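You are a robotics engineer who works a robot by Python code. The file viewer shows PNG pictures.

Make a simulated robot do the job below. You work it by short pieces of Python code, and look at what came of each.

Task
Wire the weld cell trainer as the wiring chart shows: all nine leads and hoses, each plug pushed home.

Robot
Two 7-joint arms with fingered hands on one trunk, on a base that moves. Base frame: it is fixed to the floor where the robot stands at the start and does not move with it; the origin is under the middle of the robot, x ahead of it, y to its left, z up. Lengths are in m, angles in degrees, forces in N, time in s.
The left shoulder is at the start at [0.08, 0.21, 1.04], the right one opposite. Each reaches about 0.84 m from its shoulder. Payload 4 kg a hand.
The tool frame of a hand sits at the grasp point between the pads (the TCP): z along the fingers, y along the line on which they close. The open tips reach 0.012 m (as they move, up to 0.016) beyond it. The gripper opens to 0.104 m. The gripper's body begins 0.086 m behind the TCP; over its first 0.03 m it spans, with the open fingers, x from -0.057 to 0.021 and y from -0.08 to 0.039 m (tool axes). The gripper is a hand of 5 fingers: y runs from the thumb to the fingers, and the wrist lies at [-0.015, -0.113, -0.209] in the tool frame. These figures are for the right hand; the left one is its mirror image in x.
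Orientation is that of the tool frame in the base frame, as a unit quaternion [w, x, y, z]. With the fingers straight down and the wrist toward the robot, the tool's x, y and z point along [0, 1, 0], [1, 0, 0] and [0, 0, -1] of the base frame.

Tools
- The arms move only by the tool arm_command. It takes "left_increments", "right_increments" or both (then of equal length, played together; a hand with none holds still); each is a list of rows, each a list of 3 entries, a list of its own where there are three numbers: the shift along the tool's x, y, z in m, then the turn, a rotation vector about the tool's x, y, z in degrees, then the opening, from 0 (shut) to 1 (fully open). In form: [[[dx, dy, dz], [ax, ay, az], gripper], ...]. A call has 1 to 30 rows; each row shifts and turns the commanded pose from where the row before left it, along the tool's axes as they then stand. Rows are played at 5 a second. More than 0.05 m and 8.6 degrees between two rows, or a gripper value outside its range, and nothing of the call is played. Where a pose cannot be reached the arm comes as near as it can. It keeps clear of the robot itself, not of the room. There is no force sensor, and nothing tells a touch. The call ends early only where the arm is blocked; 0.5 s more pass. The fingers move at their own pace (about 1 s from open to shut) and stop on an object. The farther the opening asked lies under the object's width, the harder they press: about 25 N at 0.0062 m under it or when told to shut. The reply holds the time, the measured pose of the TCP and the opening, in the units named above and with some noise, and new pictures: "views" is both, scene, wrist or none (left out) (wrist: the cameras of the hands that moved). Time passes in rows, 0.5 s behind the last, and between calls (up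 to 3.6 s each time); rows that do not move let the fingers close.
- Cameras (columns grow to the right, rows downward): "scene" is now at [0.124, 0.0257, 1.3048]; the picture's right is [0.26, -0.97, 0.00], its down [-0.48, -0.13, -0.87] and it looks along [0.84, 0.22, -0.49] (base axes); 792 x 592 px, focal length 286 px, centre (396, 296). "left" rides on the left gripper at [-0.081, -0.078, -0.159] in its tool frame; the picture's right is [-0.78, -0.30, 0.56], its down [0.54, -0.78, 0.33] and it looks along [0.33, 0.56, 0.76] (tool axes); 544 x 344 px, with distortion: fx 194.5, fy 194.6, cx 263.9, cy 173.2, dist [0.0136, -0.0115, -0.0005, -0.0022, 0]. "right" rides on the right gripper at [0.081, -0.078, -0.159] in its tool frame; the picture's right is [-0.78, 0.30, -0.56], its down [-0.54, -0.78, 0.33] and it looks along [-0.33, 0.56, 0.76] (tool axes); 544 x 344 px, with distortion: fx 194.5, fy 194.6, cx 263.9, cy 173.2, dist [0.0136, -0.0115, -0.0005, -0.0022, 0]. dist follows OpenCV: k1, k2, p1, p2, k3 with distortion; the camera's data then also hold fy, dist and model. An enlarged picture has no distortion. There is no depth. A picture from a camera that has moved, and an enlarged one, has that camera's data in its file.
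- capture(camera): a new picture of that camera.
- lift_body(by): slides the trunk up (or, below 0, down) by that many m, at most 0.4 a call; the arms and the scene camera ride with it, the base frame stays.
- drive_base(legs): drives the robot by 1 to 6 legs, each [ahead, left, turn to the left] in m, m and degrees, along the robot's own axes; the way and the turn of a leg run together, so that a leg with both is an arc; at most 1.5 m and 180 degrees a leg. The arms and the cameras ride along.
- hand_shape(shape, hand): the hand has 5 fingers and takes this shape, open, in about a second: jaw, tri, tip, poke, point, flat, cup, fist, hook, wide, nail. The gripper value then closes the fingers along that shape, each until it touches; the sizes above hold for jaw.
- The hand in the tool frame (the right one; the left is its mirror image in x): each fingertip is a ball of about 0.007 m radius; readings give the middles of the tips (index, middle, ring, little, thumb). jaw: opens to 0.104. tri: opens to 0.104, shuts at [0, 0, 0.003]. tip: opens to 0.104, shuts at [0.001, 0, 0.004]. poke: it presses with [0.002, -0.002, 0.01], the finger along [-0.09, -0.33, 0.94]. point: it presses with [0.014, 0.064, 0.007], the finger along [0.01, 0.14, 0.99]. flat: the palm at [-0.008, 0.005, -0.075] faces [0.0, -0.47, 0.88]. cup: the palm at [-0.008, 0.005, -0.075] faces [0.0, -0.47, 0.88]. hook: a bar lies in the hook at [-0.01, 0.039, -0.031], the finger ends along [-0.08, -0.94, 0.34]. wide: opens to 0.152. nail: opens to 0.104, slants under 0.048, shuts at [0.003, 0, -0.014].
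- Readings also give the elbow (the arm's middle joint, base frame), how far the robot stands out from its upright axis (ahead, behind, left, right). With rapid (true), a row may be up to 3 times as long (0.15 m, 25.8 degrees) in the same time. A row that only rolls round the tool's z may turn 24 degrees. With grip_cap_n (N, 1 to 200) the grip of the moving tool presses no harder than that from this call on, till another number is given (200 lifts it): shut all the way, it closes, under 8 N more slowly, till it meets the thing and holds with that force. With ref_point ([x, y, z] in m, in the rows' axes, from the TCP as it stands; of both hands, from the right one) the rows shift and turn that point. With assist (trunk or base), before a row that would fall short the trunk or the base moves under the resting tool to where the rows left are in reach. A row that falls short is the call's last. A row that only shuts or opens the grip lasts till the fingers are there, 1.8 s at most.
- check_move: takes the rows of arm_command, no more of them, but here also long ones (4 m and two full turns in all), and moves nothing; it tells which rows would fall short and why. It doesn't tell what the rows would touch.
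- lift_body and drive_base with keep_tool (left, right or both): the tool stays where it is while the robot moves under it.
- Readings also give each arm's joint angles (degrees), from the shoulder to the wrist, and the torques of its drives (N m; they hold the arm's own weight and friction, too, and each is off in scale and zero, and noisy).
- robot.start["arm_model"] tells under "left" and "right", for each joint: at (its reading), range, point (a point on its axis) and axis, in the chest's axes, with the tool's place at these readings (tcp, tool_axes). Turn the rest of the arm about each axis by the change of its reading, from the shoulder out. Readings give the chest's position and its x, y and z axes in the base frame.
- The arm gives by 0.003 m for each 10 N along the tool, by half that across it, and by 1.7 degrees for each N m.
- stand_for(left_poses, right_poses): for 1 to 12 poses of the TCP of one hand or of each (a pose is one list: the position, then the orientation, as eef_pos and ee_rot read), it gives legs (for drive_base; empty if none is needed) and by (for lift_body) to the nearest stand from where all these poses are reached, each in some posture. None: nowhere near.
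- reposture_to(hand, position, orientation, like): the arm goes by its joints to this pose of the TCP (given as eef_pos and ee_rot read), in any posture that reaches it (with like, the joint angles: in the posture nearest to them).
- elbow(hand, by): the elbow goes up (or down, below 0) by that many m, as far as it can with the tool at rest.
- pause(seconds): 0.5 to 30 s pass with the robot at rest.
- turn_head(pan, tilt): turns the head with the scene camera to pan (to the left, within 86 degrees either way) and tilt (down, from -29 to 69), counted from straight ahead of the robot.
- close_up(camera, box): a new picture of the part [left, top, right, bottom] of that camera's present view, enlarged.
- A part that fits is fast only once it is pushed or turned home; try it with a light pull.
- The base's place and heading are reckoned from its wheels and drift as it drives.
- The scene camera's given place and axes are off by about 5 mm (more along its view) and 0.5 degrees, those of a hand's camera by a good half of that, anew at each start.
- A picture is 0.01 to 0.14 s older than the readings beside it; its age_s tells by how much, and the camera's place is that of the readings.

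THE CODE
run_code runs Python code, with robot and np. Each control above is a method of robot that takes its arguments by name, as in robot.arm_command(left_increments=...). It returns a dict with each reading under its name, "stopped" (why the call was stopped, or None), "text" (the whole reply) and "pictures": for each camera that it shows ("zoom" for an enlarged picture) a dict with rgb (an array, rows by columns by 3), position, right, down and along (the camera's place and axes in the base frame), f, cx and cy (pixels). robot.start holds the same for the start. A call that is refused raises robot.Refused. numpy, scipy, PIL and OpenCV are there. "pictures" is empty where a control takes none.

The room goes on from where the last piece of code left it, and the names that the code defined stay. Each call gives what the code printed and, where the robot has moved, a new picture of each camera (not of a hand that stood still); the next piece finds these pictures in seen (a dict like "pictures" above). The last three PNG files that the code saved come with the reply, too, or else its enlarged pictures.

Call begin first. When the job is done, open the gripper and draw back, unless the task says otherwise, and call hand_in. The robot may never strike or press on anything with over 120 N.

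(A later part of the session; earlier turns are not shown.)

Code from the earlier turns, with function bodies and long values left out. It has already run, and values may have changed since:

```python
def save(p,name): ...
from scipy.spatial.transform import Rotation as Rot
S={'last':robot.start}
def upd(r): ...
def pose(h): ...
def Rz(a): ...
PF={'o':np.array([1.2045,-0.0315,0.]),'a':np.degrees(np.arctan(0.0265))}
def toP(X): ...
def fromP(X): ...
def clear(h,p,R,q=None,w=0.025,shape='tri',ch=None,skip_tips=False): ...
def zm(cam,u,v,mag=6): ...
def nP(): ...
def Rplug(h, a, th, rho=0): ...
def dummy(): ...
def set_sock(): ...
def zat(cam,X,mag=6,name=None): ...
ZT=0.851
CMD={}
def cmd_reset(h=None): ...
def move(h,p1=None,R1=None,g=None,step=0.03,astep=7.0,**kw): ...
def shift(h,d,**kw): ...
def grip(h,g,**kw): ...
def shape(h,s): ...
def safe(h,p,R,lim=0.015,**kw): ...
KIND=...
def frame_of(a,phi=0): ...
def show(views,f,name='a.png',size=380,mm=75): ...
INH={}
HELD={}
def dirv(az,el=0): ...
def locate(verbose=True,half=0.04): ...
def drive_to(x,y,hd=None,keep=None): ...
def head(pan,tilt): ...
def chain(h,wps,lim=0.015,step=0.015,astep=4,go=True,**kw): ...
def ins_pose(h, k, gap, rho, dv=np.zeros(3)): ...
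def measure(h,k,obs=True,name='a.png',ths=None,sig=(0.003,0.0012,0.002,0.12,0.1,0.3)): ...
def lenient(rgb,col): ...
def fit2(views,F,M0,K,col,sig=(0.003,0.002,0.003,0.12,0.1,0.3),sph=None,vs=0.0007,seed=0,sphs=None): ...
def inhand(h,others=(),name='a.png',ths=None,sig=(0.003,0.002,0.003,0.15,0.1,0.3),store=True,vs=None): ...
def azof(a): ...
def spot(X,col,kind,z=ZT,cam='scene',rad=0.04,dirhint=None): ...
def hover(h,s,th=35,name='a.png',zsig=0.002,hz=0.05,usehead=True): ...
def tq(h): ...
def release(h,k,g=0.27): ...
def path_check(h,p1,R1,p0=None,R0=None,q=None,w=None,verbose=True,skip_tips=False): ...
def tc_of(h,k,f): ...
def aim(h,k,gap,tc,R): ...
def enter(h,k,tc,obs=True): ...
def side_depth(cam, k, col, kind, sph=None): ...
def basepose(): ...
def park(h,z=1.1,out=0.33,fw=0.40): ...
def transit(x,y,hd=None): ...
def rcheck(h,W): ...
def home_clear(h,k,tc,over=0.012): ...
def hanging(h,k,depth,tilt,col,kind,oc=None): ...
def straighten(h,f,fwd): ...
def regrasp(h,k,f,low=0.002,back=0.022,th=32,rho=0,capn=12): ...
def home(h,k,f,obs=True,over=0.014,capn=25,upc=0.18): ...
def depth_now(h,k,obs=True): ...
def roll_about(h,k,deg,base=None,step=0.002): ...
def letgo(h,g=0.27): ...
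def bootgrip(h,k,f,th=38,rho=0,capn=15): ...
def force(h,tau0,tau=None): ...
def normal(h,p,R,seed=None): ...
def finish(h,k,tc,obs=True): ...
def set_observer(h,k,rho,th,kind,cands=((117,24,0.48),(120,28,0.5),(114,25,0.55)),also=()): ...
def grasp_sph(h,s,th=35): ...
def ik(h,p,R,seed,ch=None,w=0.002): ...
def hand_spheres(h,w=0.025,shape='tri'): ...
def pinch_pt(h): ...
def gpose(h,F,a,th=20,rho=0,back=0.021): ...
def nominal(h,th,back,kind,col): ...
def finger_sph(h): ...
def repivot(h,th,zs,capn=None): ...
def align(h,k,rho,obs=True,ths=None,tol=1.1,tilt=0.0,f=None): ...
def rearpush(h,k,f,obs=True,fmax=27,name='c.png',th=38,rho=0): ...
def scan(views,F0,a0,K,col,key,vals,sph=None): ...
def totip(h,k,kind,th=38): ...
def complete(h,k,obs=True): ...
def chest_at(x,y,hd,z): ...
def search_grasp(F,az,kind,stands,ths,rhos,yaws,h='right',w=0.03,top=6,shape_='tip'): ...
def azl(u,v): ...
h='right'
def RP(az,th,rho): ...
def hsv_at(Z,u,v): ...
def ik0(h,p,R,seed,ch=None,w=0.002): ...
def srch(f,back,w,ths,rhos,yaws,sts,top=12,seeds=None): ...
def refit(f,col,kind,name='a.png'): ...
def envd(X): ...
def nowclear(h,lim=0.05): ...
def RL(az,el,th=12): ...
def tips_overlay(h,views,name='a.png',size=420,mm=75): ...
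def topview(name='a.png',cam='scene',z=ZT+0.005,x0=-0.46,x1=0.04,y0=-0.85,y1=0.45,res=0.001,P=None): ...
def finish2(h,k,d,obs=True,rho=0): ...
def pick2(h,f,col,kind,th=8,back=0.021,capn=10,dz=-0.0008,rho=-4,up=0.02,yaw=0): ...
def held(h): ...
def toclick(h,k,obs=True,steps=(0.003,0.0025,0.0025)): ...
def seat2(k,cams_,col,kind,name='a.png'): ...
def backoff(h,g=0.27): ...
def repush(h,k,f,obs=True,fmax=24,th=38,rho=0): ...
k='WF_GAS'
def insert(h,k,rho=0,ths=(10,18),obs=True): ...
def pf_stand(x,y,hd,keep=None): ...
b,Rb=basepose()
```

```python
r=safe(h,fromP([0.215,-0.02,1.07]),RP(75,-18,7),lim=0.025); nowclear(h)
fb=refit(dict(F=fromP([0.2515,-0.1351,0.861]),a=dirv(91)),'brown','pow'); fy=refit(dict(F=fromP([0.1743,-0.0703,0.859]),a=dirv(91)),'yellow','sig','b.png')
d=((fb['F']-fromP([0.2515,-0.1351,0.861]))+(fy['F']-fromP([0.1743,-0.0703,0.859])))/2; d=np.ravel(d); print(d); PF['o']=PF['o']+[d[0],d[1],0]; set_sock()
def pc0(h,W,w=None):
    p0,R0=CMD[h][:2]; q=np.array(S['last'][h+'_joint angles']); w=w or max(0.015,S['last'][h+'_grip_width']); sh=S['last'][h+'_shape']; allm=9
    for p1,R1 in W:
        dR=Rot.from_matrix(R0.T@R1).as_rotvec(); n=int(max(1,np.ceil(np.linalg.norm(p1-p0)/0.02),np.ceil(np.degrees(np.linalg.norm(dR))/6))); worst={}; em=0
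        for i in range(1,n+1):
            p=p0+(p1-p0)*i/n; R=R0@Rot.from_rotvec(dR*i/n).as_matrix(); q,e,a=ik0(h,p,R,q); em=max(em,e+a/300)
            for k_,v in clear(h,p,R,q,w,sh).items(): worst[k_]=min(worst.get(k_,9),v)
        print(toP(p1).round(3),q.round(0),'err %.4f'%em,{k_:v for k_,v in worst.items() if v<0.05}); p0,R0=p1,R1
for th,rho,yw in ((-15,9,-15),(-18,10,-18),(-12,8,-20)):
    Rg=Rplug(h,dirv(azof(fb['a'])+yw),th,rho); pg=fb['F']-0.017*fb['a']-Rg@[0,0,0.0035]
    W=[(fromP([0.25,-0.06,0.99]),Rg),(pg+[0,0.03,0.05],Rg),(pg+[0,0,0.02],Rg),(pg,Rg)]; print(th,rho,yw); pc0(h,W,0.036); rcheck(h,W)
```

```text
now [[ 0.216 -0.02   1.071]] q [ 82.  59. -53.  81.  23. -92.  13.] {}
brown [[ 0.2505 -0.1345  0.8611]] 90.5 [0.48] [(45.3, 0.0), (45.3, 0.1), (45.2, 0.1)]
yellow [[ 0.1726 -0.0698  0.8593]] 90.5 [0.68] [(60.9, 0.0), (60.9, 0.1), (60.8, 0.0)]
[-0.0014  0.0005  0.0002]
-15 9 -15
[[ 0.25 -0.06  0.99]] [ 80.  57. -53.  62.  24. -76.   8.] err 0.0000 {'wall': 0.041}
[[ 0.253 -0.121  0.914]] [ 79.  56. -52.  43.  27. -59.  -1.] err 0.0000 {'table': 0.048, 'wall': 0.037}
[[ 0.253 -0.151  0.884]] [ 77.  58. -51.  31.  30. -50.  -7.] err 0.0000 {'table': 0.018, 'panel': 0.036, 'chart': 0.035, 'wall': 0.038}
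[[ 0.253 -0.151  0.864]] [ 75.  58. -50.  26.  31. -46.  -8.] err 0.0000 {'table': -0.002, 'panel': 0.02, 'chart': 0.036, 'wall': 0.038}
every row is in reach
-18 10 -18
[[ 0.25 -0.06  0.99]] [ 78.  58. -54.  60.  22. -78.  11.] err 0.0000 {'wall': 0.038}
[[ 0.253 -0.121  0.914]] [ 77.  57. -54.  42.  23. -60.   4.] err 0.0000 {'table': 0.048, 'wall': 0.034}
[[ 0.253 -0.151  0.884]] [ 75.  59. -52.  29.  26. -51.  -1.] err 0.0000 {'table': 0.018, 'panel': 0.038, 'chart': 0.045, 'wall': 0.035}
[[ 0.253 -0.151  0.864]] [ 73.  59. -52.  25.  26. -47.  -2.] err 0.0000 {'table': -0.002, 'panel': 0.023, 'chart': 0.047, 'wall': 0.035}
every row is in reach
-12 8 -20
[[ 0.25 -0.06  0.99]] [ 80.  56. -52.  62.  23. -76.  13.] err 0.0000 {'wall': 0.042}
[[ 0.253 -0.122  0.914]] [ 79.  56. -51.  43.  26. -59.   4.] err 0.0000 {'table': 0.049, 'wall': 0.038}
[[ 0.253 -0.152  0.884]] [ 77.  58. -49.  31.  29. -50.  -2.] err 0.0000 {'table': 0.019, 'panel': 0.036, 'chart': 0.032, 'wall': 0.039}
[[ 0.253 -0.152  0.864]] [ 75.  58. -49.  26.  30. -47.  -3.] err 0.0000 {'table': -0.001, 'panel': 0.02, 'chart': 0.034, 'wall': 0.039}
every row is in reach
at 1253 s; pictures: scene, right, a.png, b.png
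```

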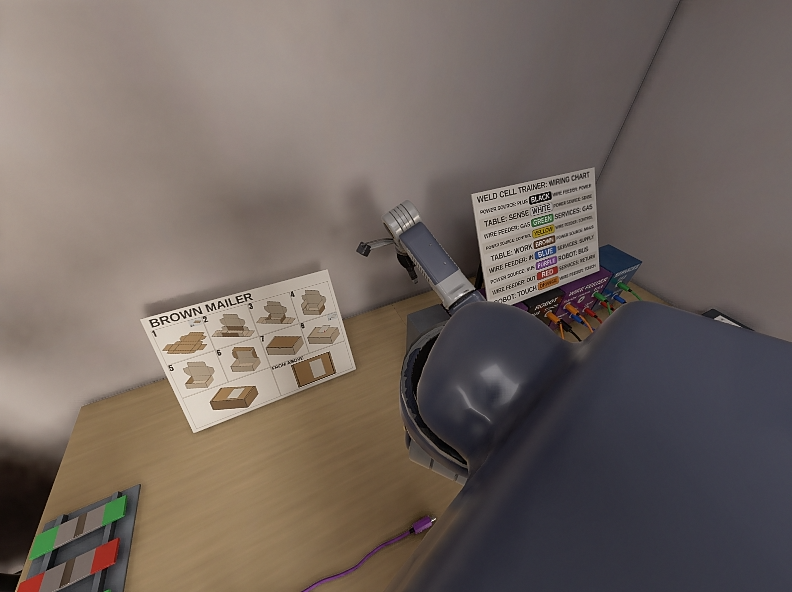

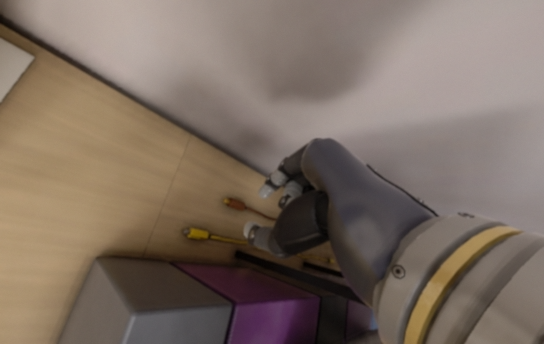

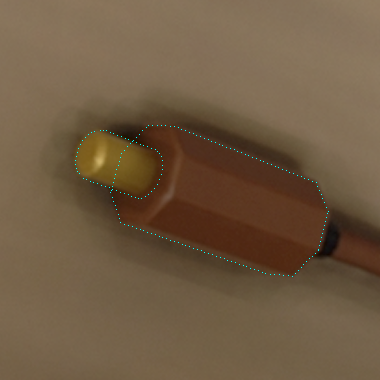

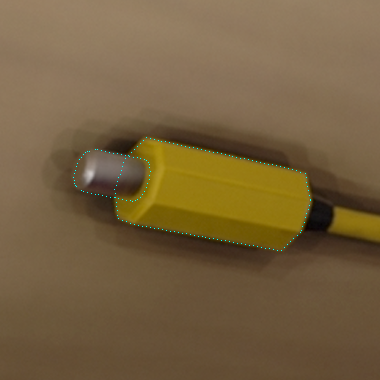

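```python
r=grip(h,0.36); Rg=Rplug(h,dirv(azof(fb['a'])-15),-16,9); pg=fb['F']-0.017*fb['a']-Rg@[0,0,0.0035]
r=move(h,fromP([0.25,-0.06,0.99]),Rg,step=0.02); c=nowclear(h)
r=move(h,pg+[0,0.03,0.055],step=0.015); c=nowclear(h); assert min(v for k_,v in c.items() if k_!='table')>0.02
fb=refit(fb,'brown','pow'); pg=fb['F']-0.017*fb['a']-Rg@[0,0,0.0035]
r=move(h,pg+[0,0.003,0.028],step=0.01); c=nowclear(h); pc0(h,[(pg,Rg)])
```

```text
now [[ 0.248 -0.063  0.989]] q [ 80.  57. -54.  62.  24. -76.   7.] {'wall': 0.042}
now [[ 0.252 -0.122  0.92 ]] q [ 80.  57. -53.  44.  26. -60.  -0.] {'wall': 0.038}
brown [[ 0.2509 -0.1351  0.8611]] 90.2 [0.58] [(55.5, 0.0), (55.4, 0.1), (55.1, 0.1)]
now [[ 0.252 -0.147  0.894]] q [ 78.  58. -52.  35.  28. -53.  -5.] {'table': 0.028, 'panel': 0.043, 'chart': 0.037, 'wall': 0.039}
[[ 0.252 -0.151  0.864]] [ 75.  57. -51.  27.  29. -47.  -7.] err 0.0000 {'table': -0.001, 'panel': 0.019, 'chart': 0.039, 'wall': 0.039}
at 1258 s; pictures: scene, right, a.png
```

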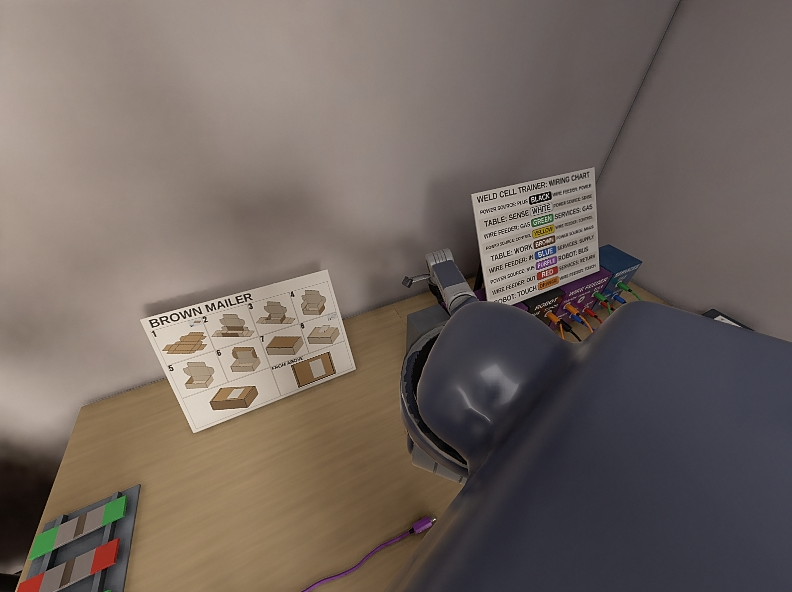

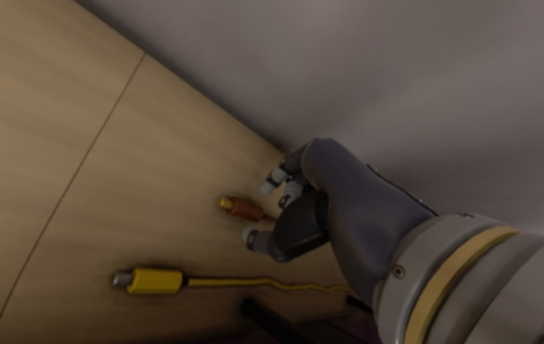

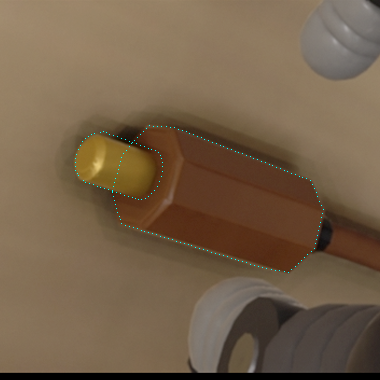

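```python
r=move(h,pg+[0,0,0.01],step=0.008); tau0=np.array(r[h+'_joint torques'])
r=move(h,pg+[0,0,0.0],step=0.003,learn=False); print('at grasp',((pose(h)[0]-pg)*1000).round(1),force(h,tau0)); nowclear(h)
r=grip(h,0,grip_cap_n=10); r=upd(robot.pause(seconds=0.6)); print(r['right_grip_width'])
r=shift(h,[0,0.006,0.012],step=0.004); print(r['right_grip_width'])
for X,az,th,rho in (([0.262,0.0,0.885],70,-16,9),([0.262,0.03,0.885],60,-10,6),([0.27,0.03,0.87],65,-16,9),([0.27,0.05,0.87],50,-5,4)):
    pc0(h,[(fromP(X),RP(az,th,rho))])
z=zat(h,pose(h)[0],5,'a.png')
```

```text
at grasp [-0.4 -0.6  2.8] [ 0.3  0.8 -2.8]
now [[ 0.251 -0.152  0.867]] q [ 76.  57. -51.  28.  29. -47.  -7.] {'table': 0.001, 'panel': 0.019, 'chart': 0.037, 'wall': 0.039}
0.0175
0.017
[[0.262 0.    0.885]] [ 69.  50. -55.  51.  13. -66.  23.] err 0.0000 {'table': 0.013, 'panel': 0.027, 'wall': 0.027, 'sign': 0.026}
[[0.262 0.03  0.885]] [ 68.  46. -54.  55.   9. -69.  38.] err 0.0000 {'table': 0.013, 'panel': 0.02, 'wall': 0.032, 'sign': 0.005}
[[0.27 0.03 0.87]] [ 63.  50. -55.  46.  11. -67.  33.] err 0.0000 {'table': 0.006, 'panel': 0.021, 'wall': 0.018, 'sign': -0.005}
[[0.27 0.05 0.87]] [ 64.  45. -52.  53.   4. -68.  53.] err 0.0000 {'table': 0.007, 'panel': 0.013, 'wall': 0.031, 'sign': -0.006}
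at 1264 s; pictures: scene, right, a.png
```

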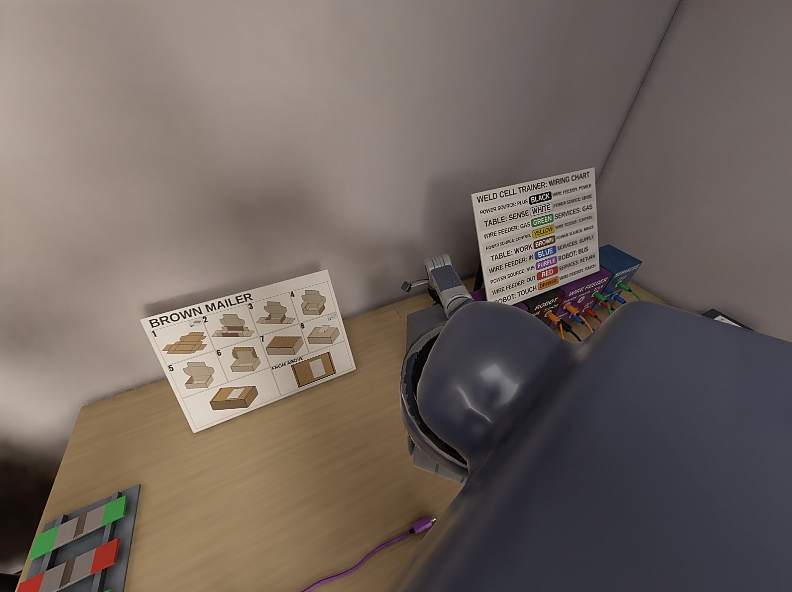

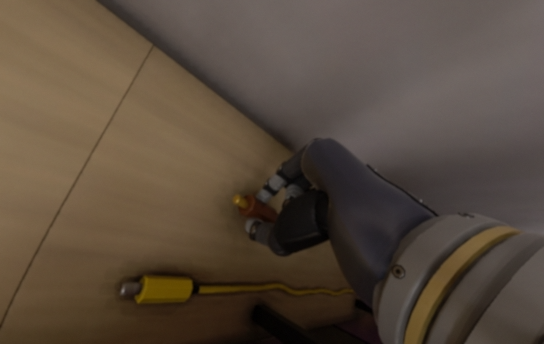

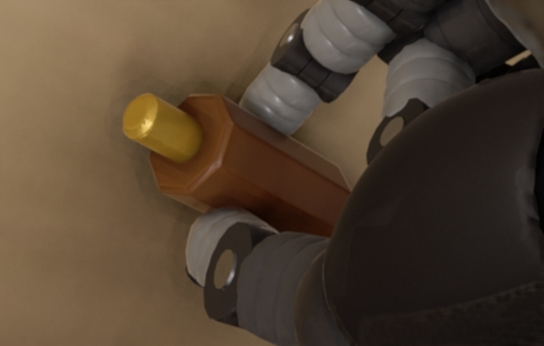

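```python
q0=np.array(S['last'][h+'_joint angles'])
for X in ([0.27,-0.03],[0.28,-0.01],[0.28,0.02],[0.29,0.03]):
  for az,th,rho in ((75,0,7),(65,0,6),(55,0,4),(65,-4,6),(55,5,4),(45,5,2)):
    R=RP(az,th,rho); p=fromP(X+[0.863])-R@[0,0,0.0035]; q,e,a=ik0(h,p,R,q0); c=clear(h,p,R,q,0.036,'tri')
    print(X,az,th,rho,round(e,3),{k_:v for k_,v in c.items() if v<0.04 and k_!='table'})
```

```text
[0.27, -0.03] 75 0 7 0.0 {'panel': 0.015, 'wall': 0.022}
[0.27, -0.03] 65 0 6 0.0 {'panel': 0.012, 'wall': 0.027}
[0.27, -0.03] 55 0 4 0.0 {'panel': 0.008, 'wall': 0.033}
[0.27, -0.03] 65 -4 6 0.0 {'panel': 0.013, 'wall': 0.026}
[0.27, -0.03] 55 5 4 0.0 {'panel': 0.004, 'wall': 0.034}
[0.27, -0.03] 45 5 2 0.0 {'panel': -0.0, 'wall': 0.039}
[0.28, -0.01] 75 0 7 0.0 {'panel': 0.016, 'wall': 0.012}
[0.28, -0.01] 65 0 6 0.0 {'panel': 0.013, 'wall': 0.017}
[0.28, -0.01] 55 0 4 0.0 {'panel': 0.009, 'wall': 0.023}
[0.28, -0.01] 65 -4 6 0.0 {'panel': 0.014, 'wall': 0.016}
[0.28, -0.01] 55 5 4 0.0 {'panel': 0.005, 'wall': 0.024}
[0.28, -0.01] 45 5 2 0.0 {'panel': 0.001, 'wall': 0.029}
[0.28, 0.02] 75 0 7 0.0 {'panel': 0.014, 'wall': 0.012}
[0.28, 0.02] 65 0 6 0.0 {'panel': 0.011, 'wall': 0.017}
[0.28, 0.02] 55 0 4 0.0 {'panel': 0.008, 'wall': 0.023, 'sign': 0.036}
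[0.28, 0.02] 65 -4 6 0.0 {'panel': 0.013, 'wall': 0.016, 'sign': 0.031}
[0.28, 0.02] 55 5 4 0.0 {'panel': 0.002, 'wall': 0.024}
[0.28, 0.02] 45 5 2 0.0 {'panel': 0.002, 'wall': 0.029}
[0.29, 0.03] 75 0 7 0.0 {'panel': 0.015, 'wall': 0.002, 'sign': 0.039}
[0.29, 0.03] 65 0 6 0.0 {'panel': 0.013, 'wall': 0.007, 'sign': 0.032}
[0.29, 0.03] 55 0 4 0.0 {'panel': 0.012, 'wall': 0.013, 'sign': 0.026}
[0.29, 0.03] 65 -4 6 0.0 {'panel': 0.016, 'wall': 0.006, 'sign': 0.021}
[0.29, 0.03] 55 5 4 0.0 {'panel': 0.006, 'wall': 0.014, 'sign': 0.039}
[0.29, 0.03] 45 5 2 0.0 {'panel': 0.006, 'wall': 0.019, 'sign': 0.032}
at 1264 s; pictures: none, as the robot has not moved
```

```python
R1=RP(78,-16,9); r=move(h,fromP([0.268,-0.03,0.88]),R1,step=0.012); held(h); nowclear(h); print(r['right_grip_width'],r['right_elbow'])
r=move(h,fromP([0.268,-0.026,0.868]),step=0.005); r=grip(h,0.36); r=shift(h,[0,0.0,0.06],step=0.012)
r=upd(robot.elbow(hand=h,by=0.08)); cmd_reset(h); print(r['right_elbow']); nowclear(h)
fb=refit(dict(F=fromP([0.27,-0.01,0.861]),a=dirv(85)),'brown','pow')
```

```text
now [[ 0.267 -0.029  0.882]] q [ 73.  51. -56.  48.  20. -60.  10.] {'table': 0.017, 'panel': 0.028, 'wall': 0.024}
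0.017 [1.126, -0.0155, 1.1177]
[1.139, -0.0751, 1.2003]
now [[ 0.266 -0.026  0.927]] q [ 80.  68. -88.  55.  44. -59.  25.] {'wall': 0.025}
brown [[ 0.2669 -0.0066  0.8614]] 85.8 [0.56] [(51.8, 0.0), (51.8, 0.1), (51.7, 0.1)]
at 1271 s; pictures: scene, right, a.png
```

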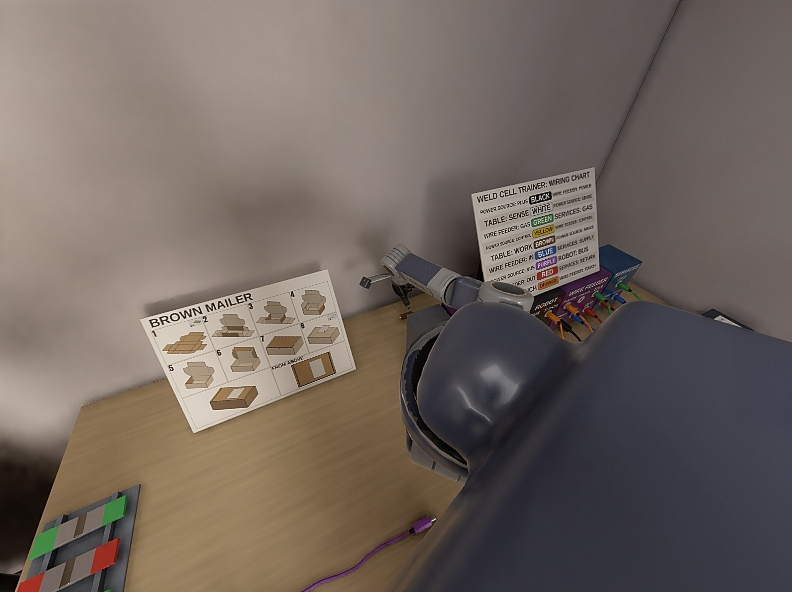

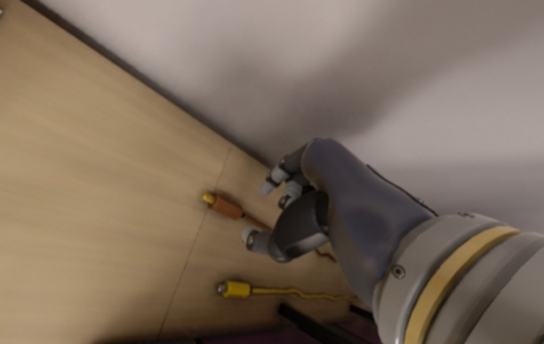

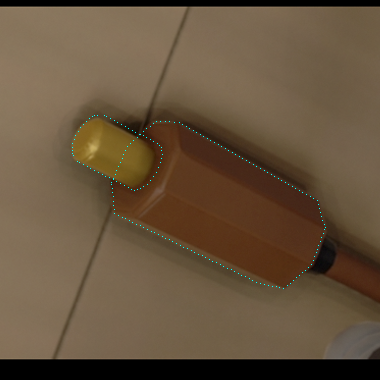

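```python
q0=np.array(S['last'][h+'_joint angles'])
for th in (0,6,12,18):
  for rho in (3,6):
    for yw in (-5,-15,-25):
      R=Rplug(h,dirv(azof(fb['a'])+yw),th,rho); p=fb['F']-0.022*fb['a']-R@[0,0,0.0035]+[0,0,0.002]; q,e,a=ik0(h,p,R,q0); c=clear(h,p,R,q,0.036,'tri')
      print(th,rho,yw,round(e,3),{k_:v for k_,v in c.items() if v<0.04 and k_!='table'})
```

```text
0 3 -5 0.0 {'panel': 0.012, 'wall': 0.027}
0 3 -15 0.0 {'panel': 0.014, 'wall': 0.03}
0 3 -25 0.0 {'panel': 0.015, 'wall': 0.036}
0 6 -5 0.0 {'panel': 0.02, 'wall': 0.025}
0 6 -15 0.0 {'panel': 0.021, 'wall': 0.029}
0 6 -25 0.0 {'panel': 0.021, 'wall': 0.034}
6 3 -5 0.0 {'panel': 0.008, 'wall': 0.027}
6 3 -15 0.0 {'panel': 0.007, 'wall': 0.032}
6 3 -25 0.0 {'panel': 0.008, 'wall': 0.037}
6 6 -5 0.0 {'panel': 0.017, 'wall': 0.026}
6 6 -15 0.0 {'panel': 0.017, 'wall': 0.03}
6 6 -25 0.0 {'panel': 0.017, 'wall': 0.036}
12 3 -5 0.0 {'panel': 0.002, 'wall': 0.028}
12 3 -15 0.0 {'panel': -0.002, 'wall': 0.033}
12 3 -25 0.0 {'panel': -0.003, 'wall': 0.039}
12 6 -5 0.0 {'panel': 0.011, 'wall': 0.026}
12 6 -15 0.0 {'panel': 0.009, 'wall': 0.031}
12 6 -25 0.0 {'panel': 0.007, 'wall': 0.038}
18 3 -5 0.0 {'panel': -0.006, 'chart': 0.03, 'wall': 0.028}
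18 3 -15 0.0 {'panel': -0.012, 'wall': 0.034}
18 3 -25 0.0 {'panel': -0.015}
18 6 -5 0.0 {'panel': 0.005, 'chart': 0.03, 'wall': 0.027}
18 6 -15 0.0 {'panel': -0.002, 'wall': 0.033}
18 6 -25 0.0 {'panel': -0.006, 'wall': 0.039}
at 1271 s; pictures: none, as the robot has not moved
```

```python
r=move(h,fromP([0.245,-0.02,0.97]),step=0.015); r=shape(h,'tri'); r=grip(h,0.36)
Rg=Rplug(h,dirv(azof(fb['a'])-10),0,5.5); pg=fb['F']-0.021*fb['a']-Rg@[0,0,0.0035]
r=move(h,pg+[0,0,0.05],Rg,step=0.015); c=nowclear(h); pc0(h,[(pg+[0,0,0.002],Rg)])
r=move(h,pg+[0,0,0.012],step=0.01); c=nowclear(h); tau0=np.array(r[h+'_joint torques']); assert c['panel']>0.015
r=move(h,pg+[0,0,0.0],step=0.003,learn=False); print('at grasp',((pose(h)[0]-pg)*1000).round(1),force(h,tau0)); nowclear(h)
r=grip(h,0,grip_cap_n=12); r=upd(robot.pause(seconds=0.6)); print(r['right_grip_width']); nominal(h,0,0.021,'pow','brown')
r=shift(h,[0,0.005,0.025],step=0.005); print(r['right_grip_width']); f=inhand(h,ths=[0,10],store=False)
```

```text
now [[ 0.264 -0.026  0.914]] q [ 87.  63. -83.  55.  54. -50.  20.] {'table': 0.049, 'wall': 0.028}
[[ 0.266 -0.028  0.866]] [ 84.  59. -84.  48.  53. -44.  18.] err 0.0000 {'table': 0.002, 'panel': 0.02, 'wall': 0.026}
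now [[ 0.267 -0.027  0.876]] q [ 84.  60. -82.  49.  53. -45.  17.] {'table': 0.011, 'panel': 0.029, 'wall': 0.025}
at grasp [ 0.4 -0.4  0.6] [ 0.2 -0.2 -0.6]
now [[ 0.266 -0.028  0.865]] q [ 84.  59. -82.  47.  53. -43.  16.] {'table': 0.0, 'panel': 0.017, 'wall': 0.026}
0.0179
0.016
in hand theta 0.8 yaw -6.8 vs pinch (fwd,side,up) [17.5  3.5 -3.6] tip moved [-2.9 -2.3  4.3] [0.48] [(36.5, 0.0), (36.4, 0.7), (36.3, 0.5)]
at 1283 s; pictures: scene, right, a.png
```

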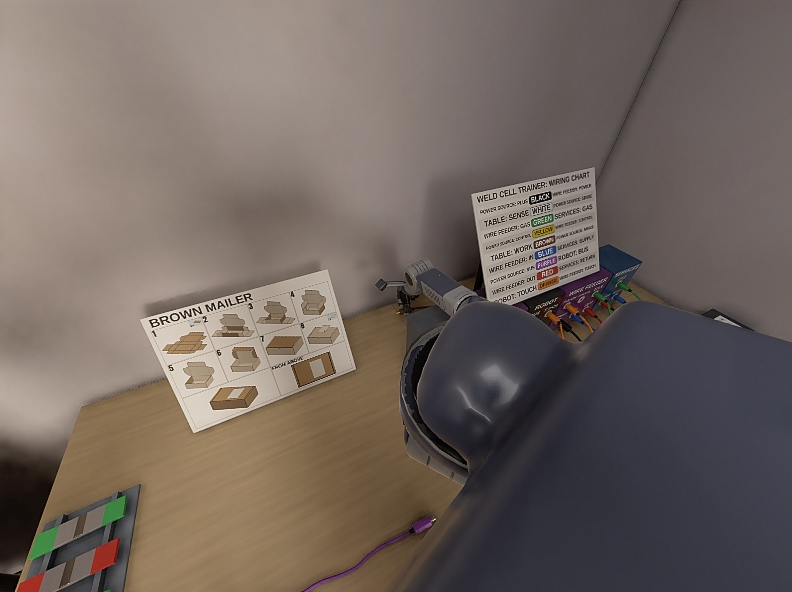

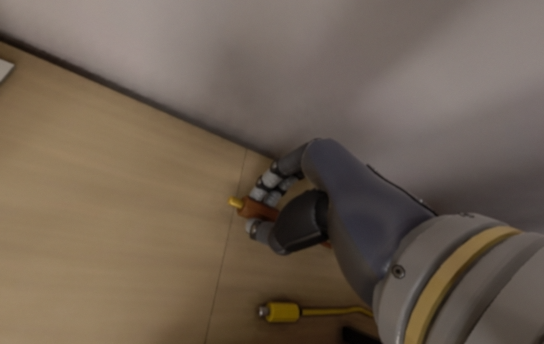

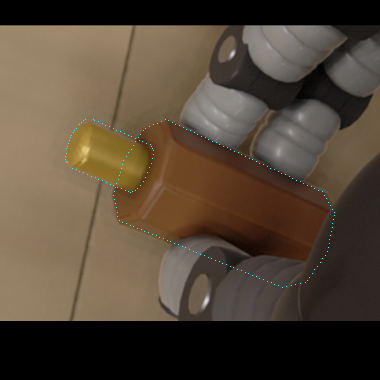

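```python
def RLP(az,el,th=0,rho=0): return Rplug('right',dirv(az+PF['a'],el),th,rho)
W=[(fromP([0.262,0.0,0.96]),RLP(76,8,0,4)),(fromP([0.255,0.05,1.06]),RLP(72,28,0,2)),(fromP([0.25,0.09,1.17]),RLP(64,48)),(fromP([0.245,0.11,1.28]),RLP(55,66)),(fromP([0.235,0.12,1.375]),RLP(46,78))]
pc0(h,W); rcheck(h,W)
for w_ in W[:3]:
    r=move(h,*w_,step=0.014,astep=4); held(h); c=nowclear(h); print(r['right_grip_width'])
    if min(c.values())<0.015: break
dummy()
```

```text
[[0.262 0.    0.96 ]] [ 92.  64. -80.  64.  58. -54.  21.] err 0.0000 {'table': 0.043, 'panel': 0.046, 'wall': 0.033}
[[0.255 0.05  1.06 ]] [ 98.  63. -71.  78.  68. -58.  30.] err 0.0000 {'wall': 0.039}
[[0.25 0.09 1.17]] [102.  62. -63.  92.  69. -58.  51.] err 0.0000 {}
[[0.245 0.11  1.28 ]] [101.  62. -54. 102.  64. -56.  75.] err 0.0000 {}
[[0.235 0.12  1.375]] [ 97.  67. -47. 109.  51. -59.  99.] err 0.0000 {}
every row is in reach
now [[ 0.26 -0.    0.96]] q [ 92.  64. -80.  65.  58. -54.  22.] {'wall': 0.038}
0.017
now [[0.257 0.05  1.061]] q [ 98.  64. -71.  78.  68. -58.  30.] {'wall': 0.048}
0.0165
now [[0.252 0.088 1.17 ]] q [ 96.  55. -51.  91.  63. -66.  46.] {}
0.0167
at 1289 s; pictures: scene, right, x.png
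```

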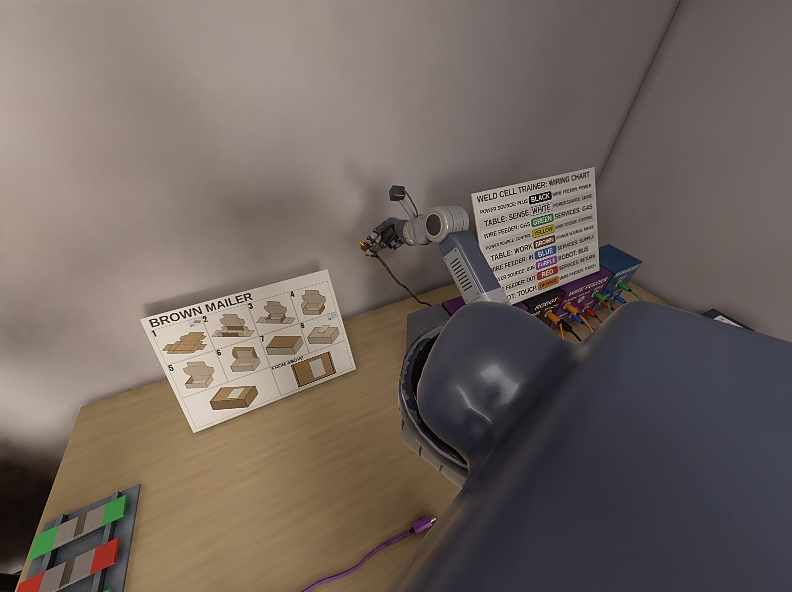

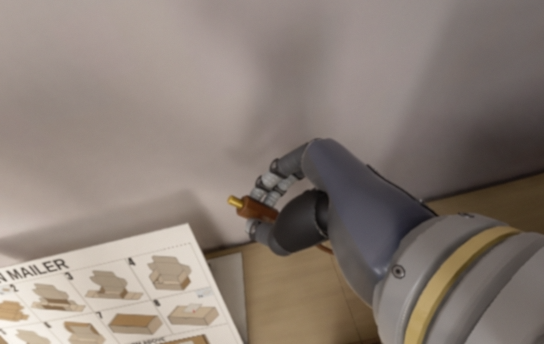

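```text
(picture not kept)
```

```python
W=[(fromP([0.245,0.10,1.26]),RLP(56,64)),(fromP([0.24,0.105,1.31]),RLP(50,74))]
for w_ in W: r=move(h,*w_,step=0.008,astep=3); held(h)
r=move(h,fromP([0.235,0.11,1.365]),RLP(44,79),step=0.005,astep=3); held(h); nowclear(h); r=upd(robot.pause(seconds=1.5))
r=head(-50,28); z=zm('scene',400,330,3); save(z,'a.png')
```

```text
now [[0.235 0.112 1.365]] q [ 88.  56. -34. 110.  45. -66.  90.] {}
at 1299 s; pictures: scene, right, a.png
```

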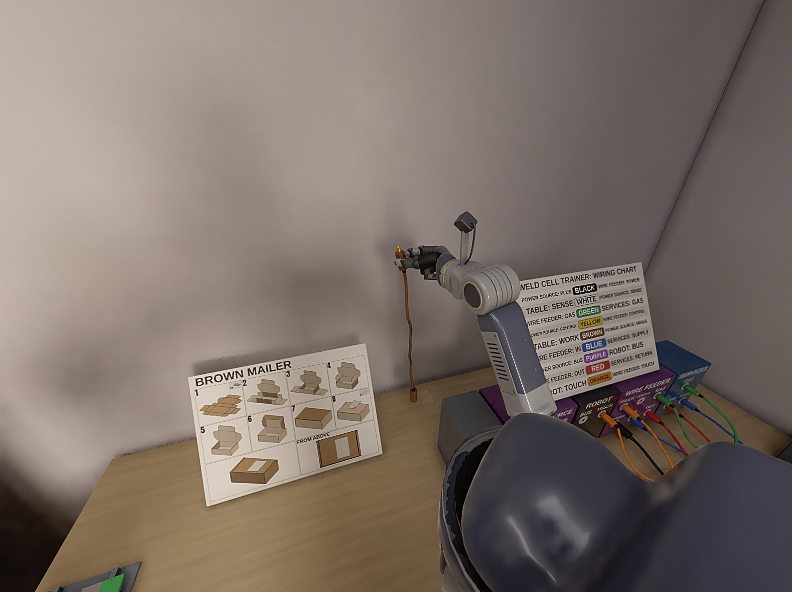

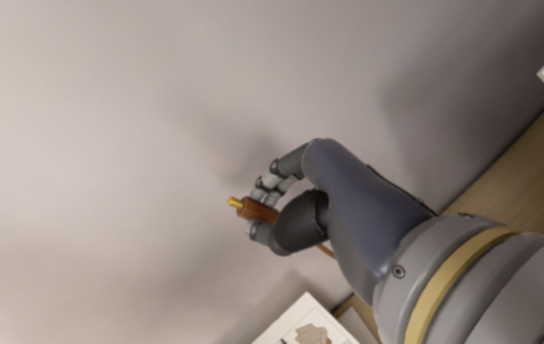

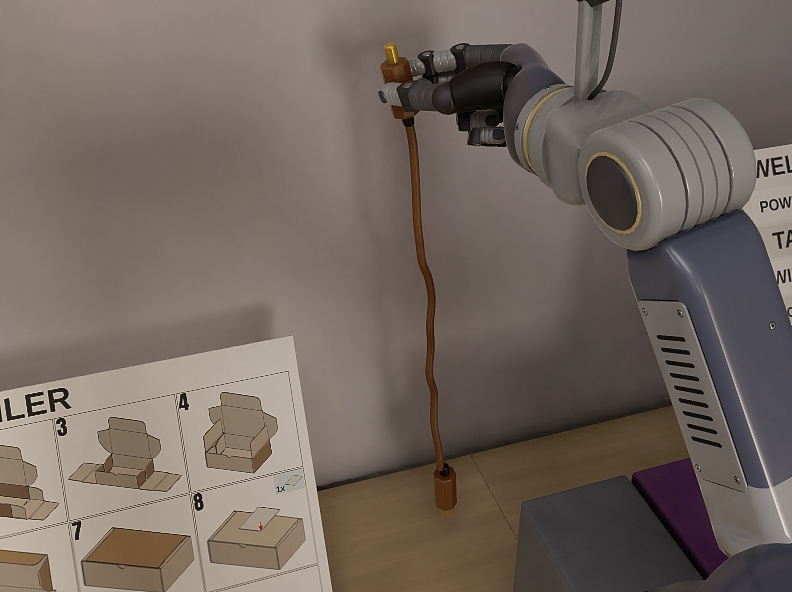

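```python
b,Rb=basepose(); bp=np.ravel(toP(b)); r=pf_stand(bp[0]-0.40,bp[1],S['last']['robot x, y, heading'][2]-PF['a']); held(h); nowclear(h)
r=drive_to(*S['last']['robot x, y, heading'][:2],hd=15,keep='right'); held(h)
r=move(h,fromP([-0.295,0.12,1.36]),RLP(35,79),step=0.01,astep=3); nowclear(h)
r=drive_to(0.33,0.36,0,keep='right'); held(h); r=head(-30,38); locate(); nowclear(h)
W=[(fromP([-0.30,0.115,1.325]),RLP(25,78)),(fromP([-0.298,0.06,1.29]),RLP(12,75)),(fromP([-0.29,-0.01,1.235]),RLP(2,68)),(fromP([-0.268,-0.07,1.16]),RLP(-8,58))]
chain(h,W,go=False); rcheck(h,W); dummy()
```

```text
base [0.3763, 0.2619, 34.3]
now [[-0.162  0.117  1.364]] q [ 88.  56. -34. 110.  45. -66.  90.] {}
base [0.3803, 0.2608, 14.6]
now [[-0.296  0.122  1.361]] q [ 66.  57. -42. 133.  25. -86. 116.] {}
base [0.327, 0.3591, -0.7]
located 7 shift [-4.6 -9.8] -0.35 dz -0.2 res 0.3 {'o': array([ 1.2238, -0.0498,  0.    ]), 'a': np.float64(0.8083096134785218)}
now [[-0.294  0.123  1.362]] q [ 56.  60. -44. 110.  32. -65. 106.] {}
q [ 48.  49. -40. 115.  11. -71. 107.] err 0.0000 {}
q [ 37.  40. -28. 112.  -6. -73. 102.] err 0.0000 {}
q [ 27.  36. -12. 104. -16. -70.  95.] err 0.0000 {}
q [ 21.  38.  -3.  87. -28. -67.  96.] err 0.0000 {}
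every row is in reach
at 1322 s; pictures: scene, right, left, x.png
```

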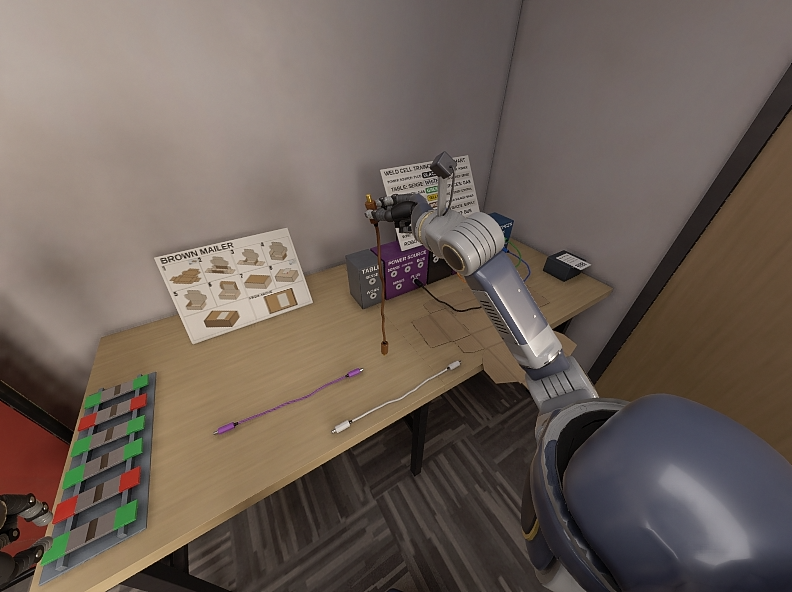

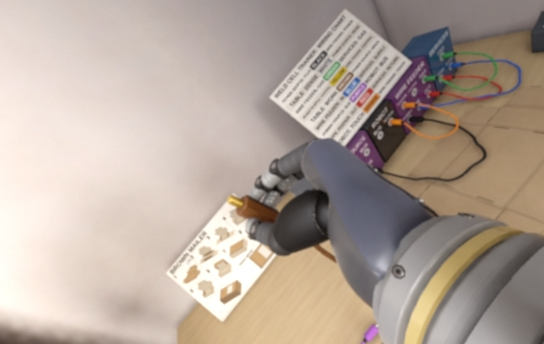

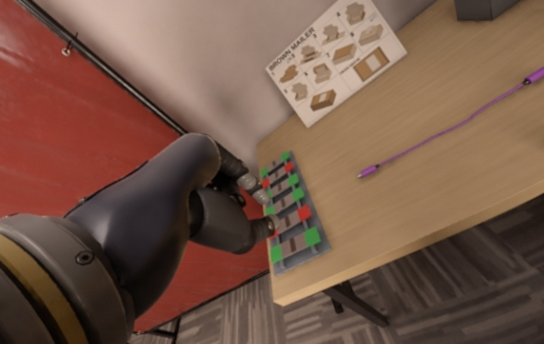

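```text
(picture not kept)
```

```python
W=[(fromP([-0.305,0.185,1.33]),RLP(32,79)),(fromP([-0.305,0.12,1.29]),RLP(20,76)),(fromP([-0.30,0.04,1.24]),RLP(8,70)),(fromP([-0.285,-0.035,1.175]),RLP(-4,60)),(fromP([-0.255,-0.09,1.10]),RLP(-10,47))]
chain(h,W,go=False); rcheck(h,W)
r=chain(h,W,lim=0.02,step=0.012,astep=4); held(h); nowclear(h)
r=drive_to(0.47,0.17,0,keep='right'); held(h); r=head(-20,46); nowclear(h); topview(y0=-0.6,y1=0.7)
```

```text
q [ 37.  46. -37. 118.  10. -73. 105.] err 0.0000 {}
q [ 30.  36. -25. 117.  -4. -73.  98.] err 0.0000 {}
q [ 23.  32. -10. 110. -14. -70.  92.] err 0.0000 {}
q [ 18.  34.  -1.  96. -26. -69.  93.] err 0.0000 {}
q [ 17.  42.   3.  74. -33. -68.  93.] err 0.0000 {}
every row is in reach
now [[-0.256 -0.088  1.1  ]] q [ 49.  52. -52.  75.  -7. -76. 118.] {}
base [0.4739, 0.1753, 0.3]
now [[-0.257 -0.088  1.101]] q [  49.   32.  -69.  116.  -27. -110.  123.] {}
at 1340 s; pictures: scene, right, left, a.png
```

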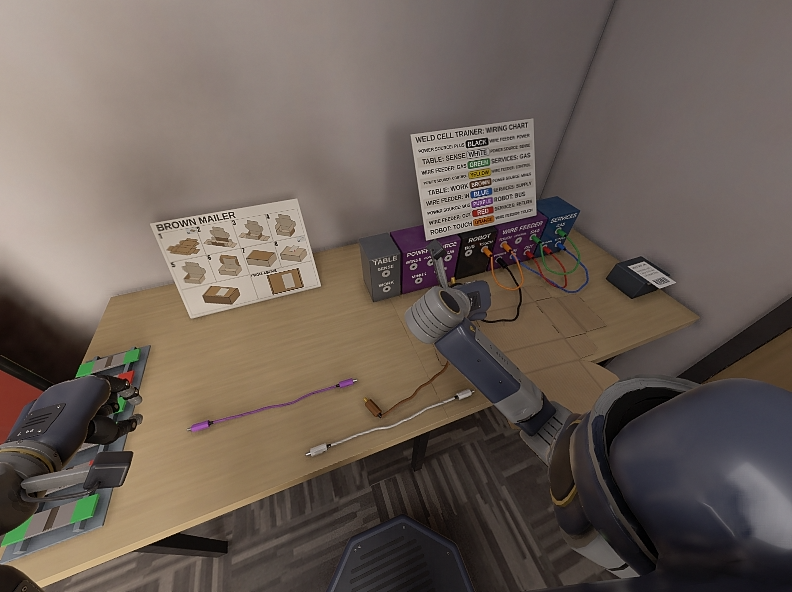

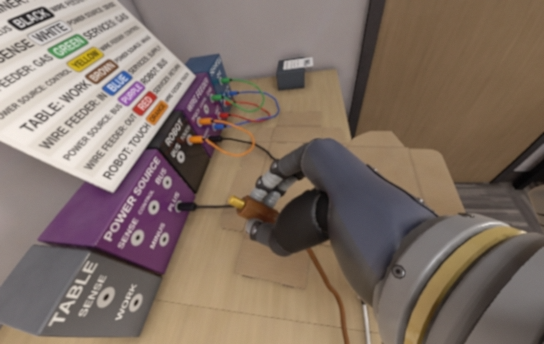

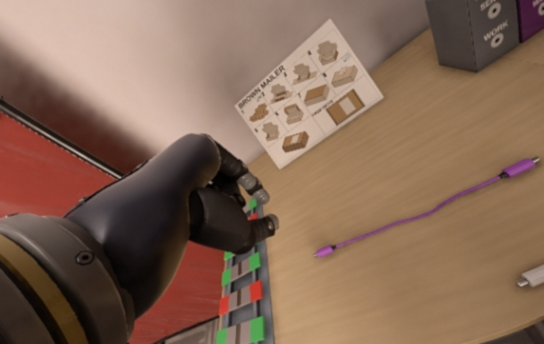

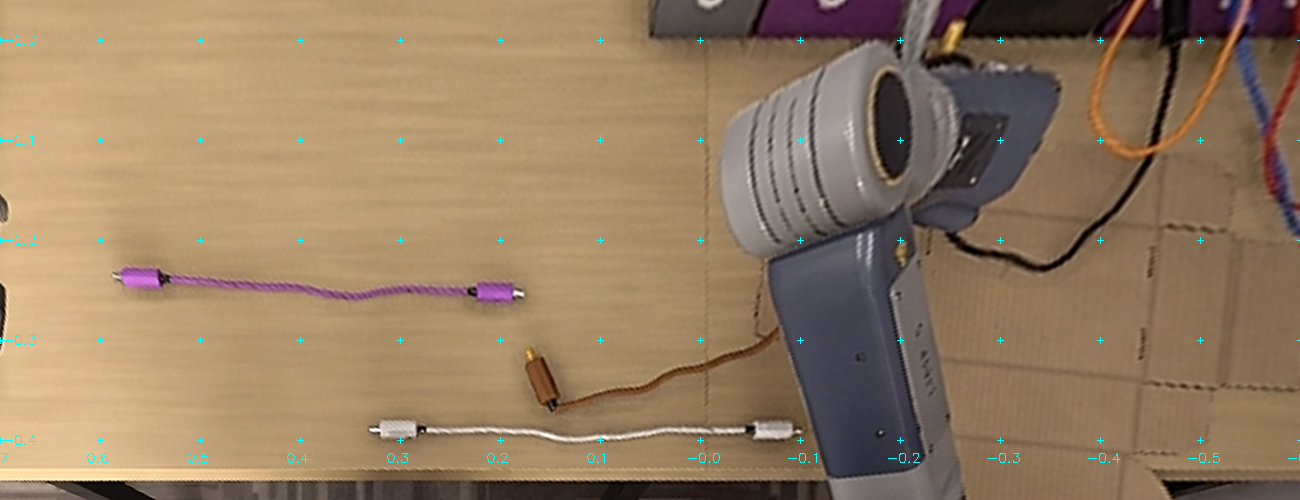

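```python
print(r['right_elbow']); r=upd(robot.elbow(hand=h,by=-0.04)); cmd_reset(h); nowclear(h); locate()
W=[(fromP([-0.18,-0.12,1.04]),RLP(-8,34)),(fromP([-0.135,-0.13,0.97]),RLP(-5,18)),(fromP([-0.125,-0.125,0.90]),RLP(-3,5))]
pc0(h,W+[(fromP([-0.125,-0.12,0.865]),RLP(-3,0))]); ok=rcheck(h,W)
if ok:
    r=chain(h,W,lim=0.01,step=0.012,astep=4); held(h); nowclear(h)
topview(y0=-0.6,y1=0.7)
```

```text
[0.6365, -0.1629, 1.055]
now [[-0.257 -0.087  1.101]] q [  6.  15. -14. 116. -46. -96. 105.] {}
located 7 shift [-0.9  1.6] -0.01 dz -0.1 res 0.3 {'o': array([ 1.2229, -0.0482,  0.    ]), 'a': np.float64(0.8013798904831669)}
[[-0.18 -0.12  1.04]] [  9.  28. -10.  91. -37. -91. 100.] err 0.0000 {}
[[-0.135 -0.13   0.97 ]] [  8.  41.  -9.  63. -32. -89.  96.] err 0.0000 {}
[[-0.125 -0.125  0.9  ]] [  6.  50.  -9.  36. -30. -84.  97.] err 0.0000 {'table': 0.037, 'card': 0.033, 'panel': 0.036}
[[-0.125 -0.12   0.865]] [  4.  58.  -9.  16. -30. -78. 101.] err 0.0000 {'table': 0.003, 'card': -0.001, 'panel': 0.008}
every row is in reach
now [[-0.124 -0.124  0.898]] q [  6.  50.  -8.  37. -31. -84.  96.] {'table': 0.035, 'card': 0.031, 'panel': 0.033}
at 1346 s; pictures: scene, right, a.png
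```

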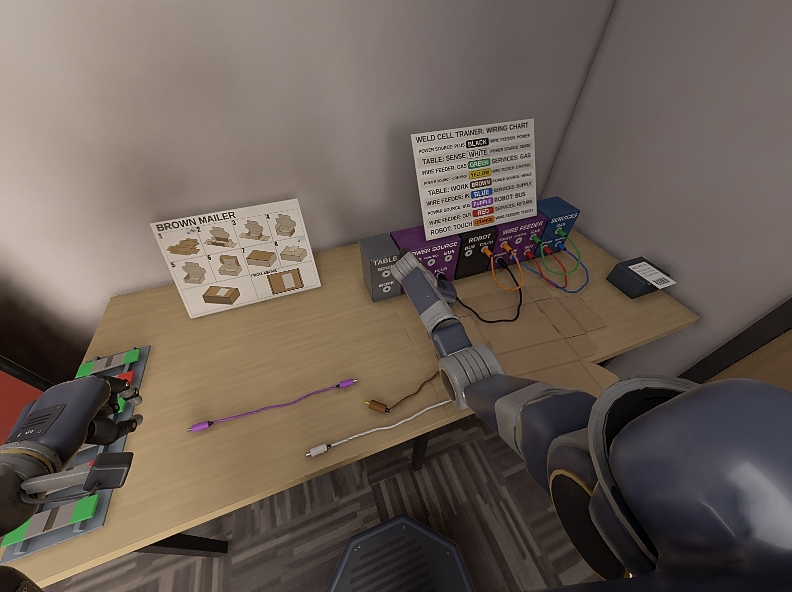

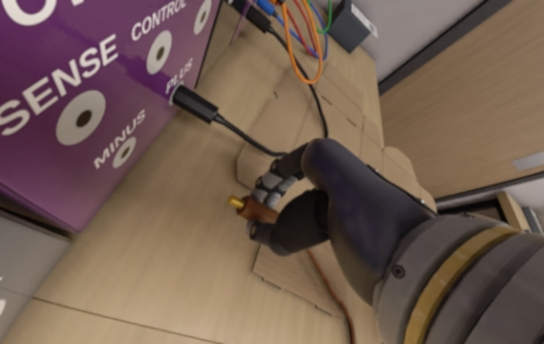

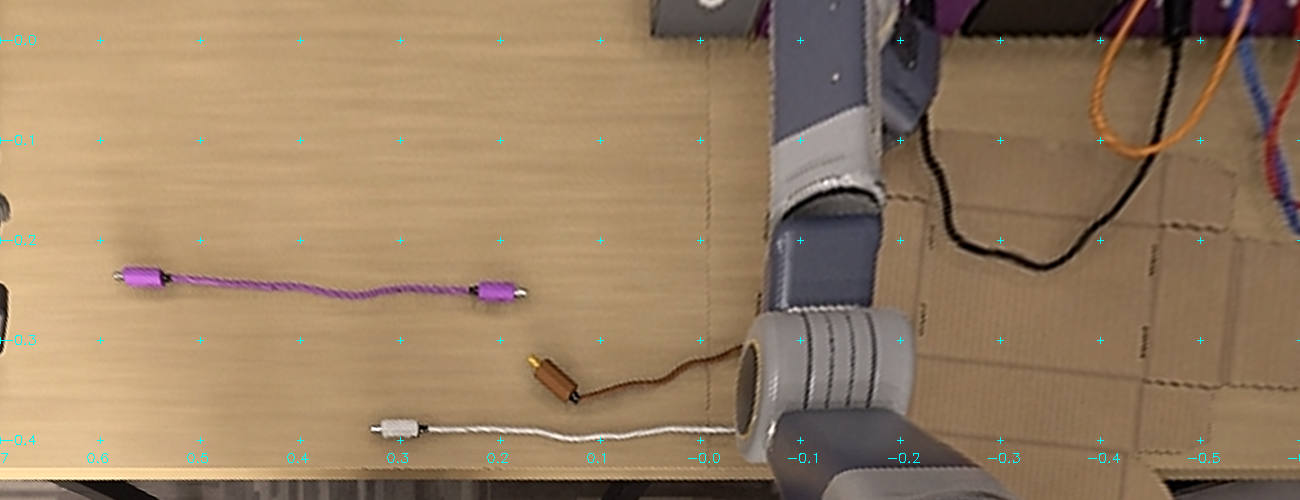

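```python
r=drive_to(0.55,0.09,0,keep='right'); held(h); r=head(-10,48); locate(); k='PS_MINUS'
set_observer(h,k,0,20,'pow'); f=inhand(h,['left'],ths=[0,8],name='b.png')
W=[(fromP([-0.13,-0.12,0.875]),RLP(-3,3)),(fromP([-0.13,-0.12,0.865]),RLP(-3,2))]; pc0(h,W)
r=move(h,*W[0],step=0.008); r=move(h,*W[1],step=0.004,learn=False); print(((pose(h)[0]-W[1][0])*1000).round(1)); nowclear(h)
r=grip(h,0.29); p,R=pose(h); F=p+R@INH[h][0]
r=move(h,CMD[h][0]+[0,0,0.004],RP(-3,20,-2),step=0.003,astep=4)
vs=[zat(h,F-nP()*0.012,6),zat('left',F-nP()*0.012,6)]; F[2]=ZT+0.0101
f=fit2(vs,F,frame_of(Rz(-3)@nP()),KIND['pow'],'brown',sig=(0.004,0.003,0.001,0.1,0.1,0.3),sph=finger_sph(h)); print(toP(f['F']),azof(f['a']),f['a'],f['q'],f['alt']); show(vs,f,'a.png')
```

```text
base [0.5519, 0.09, 0.3]
located 4 shift [0.4 1.2] 0.04 dz -0.1 res 0.1 {'o': array([ 1.2233, -0.047 ,  0.    ]), 'a': np.float64(0.842401848350844)}
home pose q [ -9.  43.   2.  45. -42. -77. 109.] err 0.0000 {'panel': 0.011, 'plugs': 0.033}
obs [1.0632 0.1492 0.9279] [ 30.  19. -34.  76.  61. -64.  -5.] clear 0.060 gap 0.193 (-30, 0.45) los 0.001
in hand theta -3.7 yaw -4.0 vs pinch (fwd,side,up) [19.1 -2.1 -1.3] tip moved [-1.9 -7.  -1.6] [0.53, 0.54] [(78.2, 0.0), (78.1, 0.1), (77.9, 0.1)]
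[[-0.13  -0.12   0.875]] [ -3.  33.  -9.  58. -32. -97. 102.] err 0.0000 {'table': 0.013, 'card': 0.009, 'panel': 0.023}
[[-0.13  -0.12   0.865]] [ -3.  34.  -9.  56. -31. -96. 102.] err 0.0000 {'table': 0.003, 'card': -0.001, 'panel': 0.019}
[-0.7  1.4  0.2]
now [[-0.131 -0.119  0.865]] q [ -3.  34.  -9.  56. -32. -96. 102.] {'table': 0.003, 'card': -0.001, 'panel': 0.019}
[[-0.1107 -0.1256  0.861 ]] -7.792379650730455 [ 0.9902 -0.1355 -0.0332] [0.58, 0.37] [(70.5, 0.0), (70.0, 0.5), (69.6, 0.9)]
at 1359 s; pictures: scene, right, left, b.png, a.png
```

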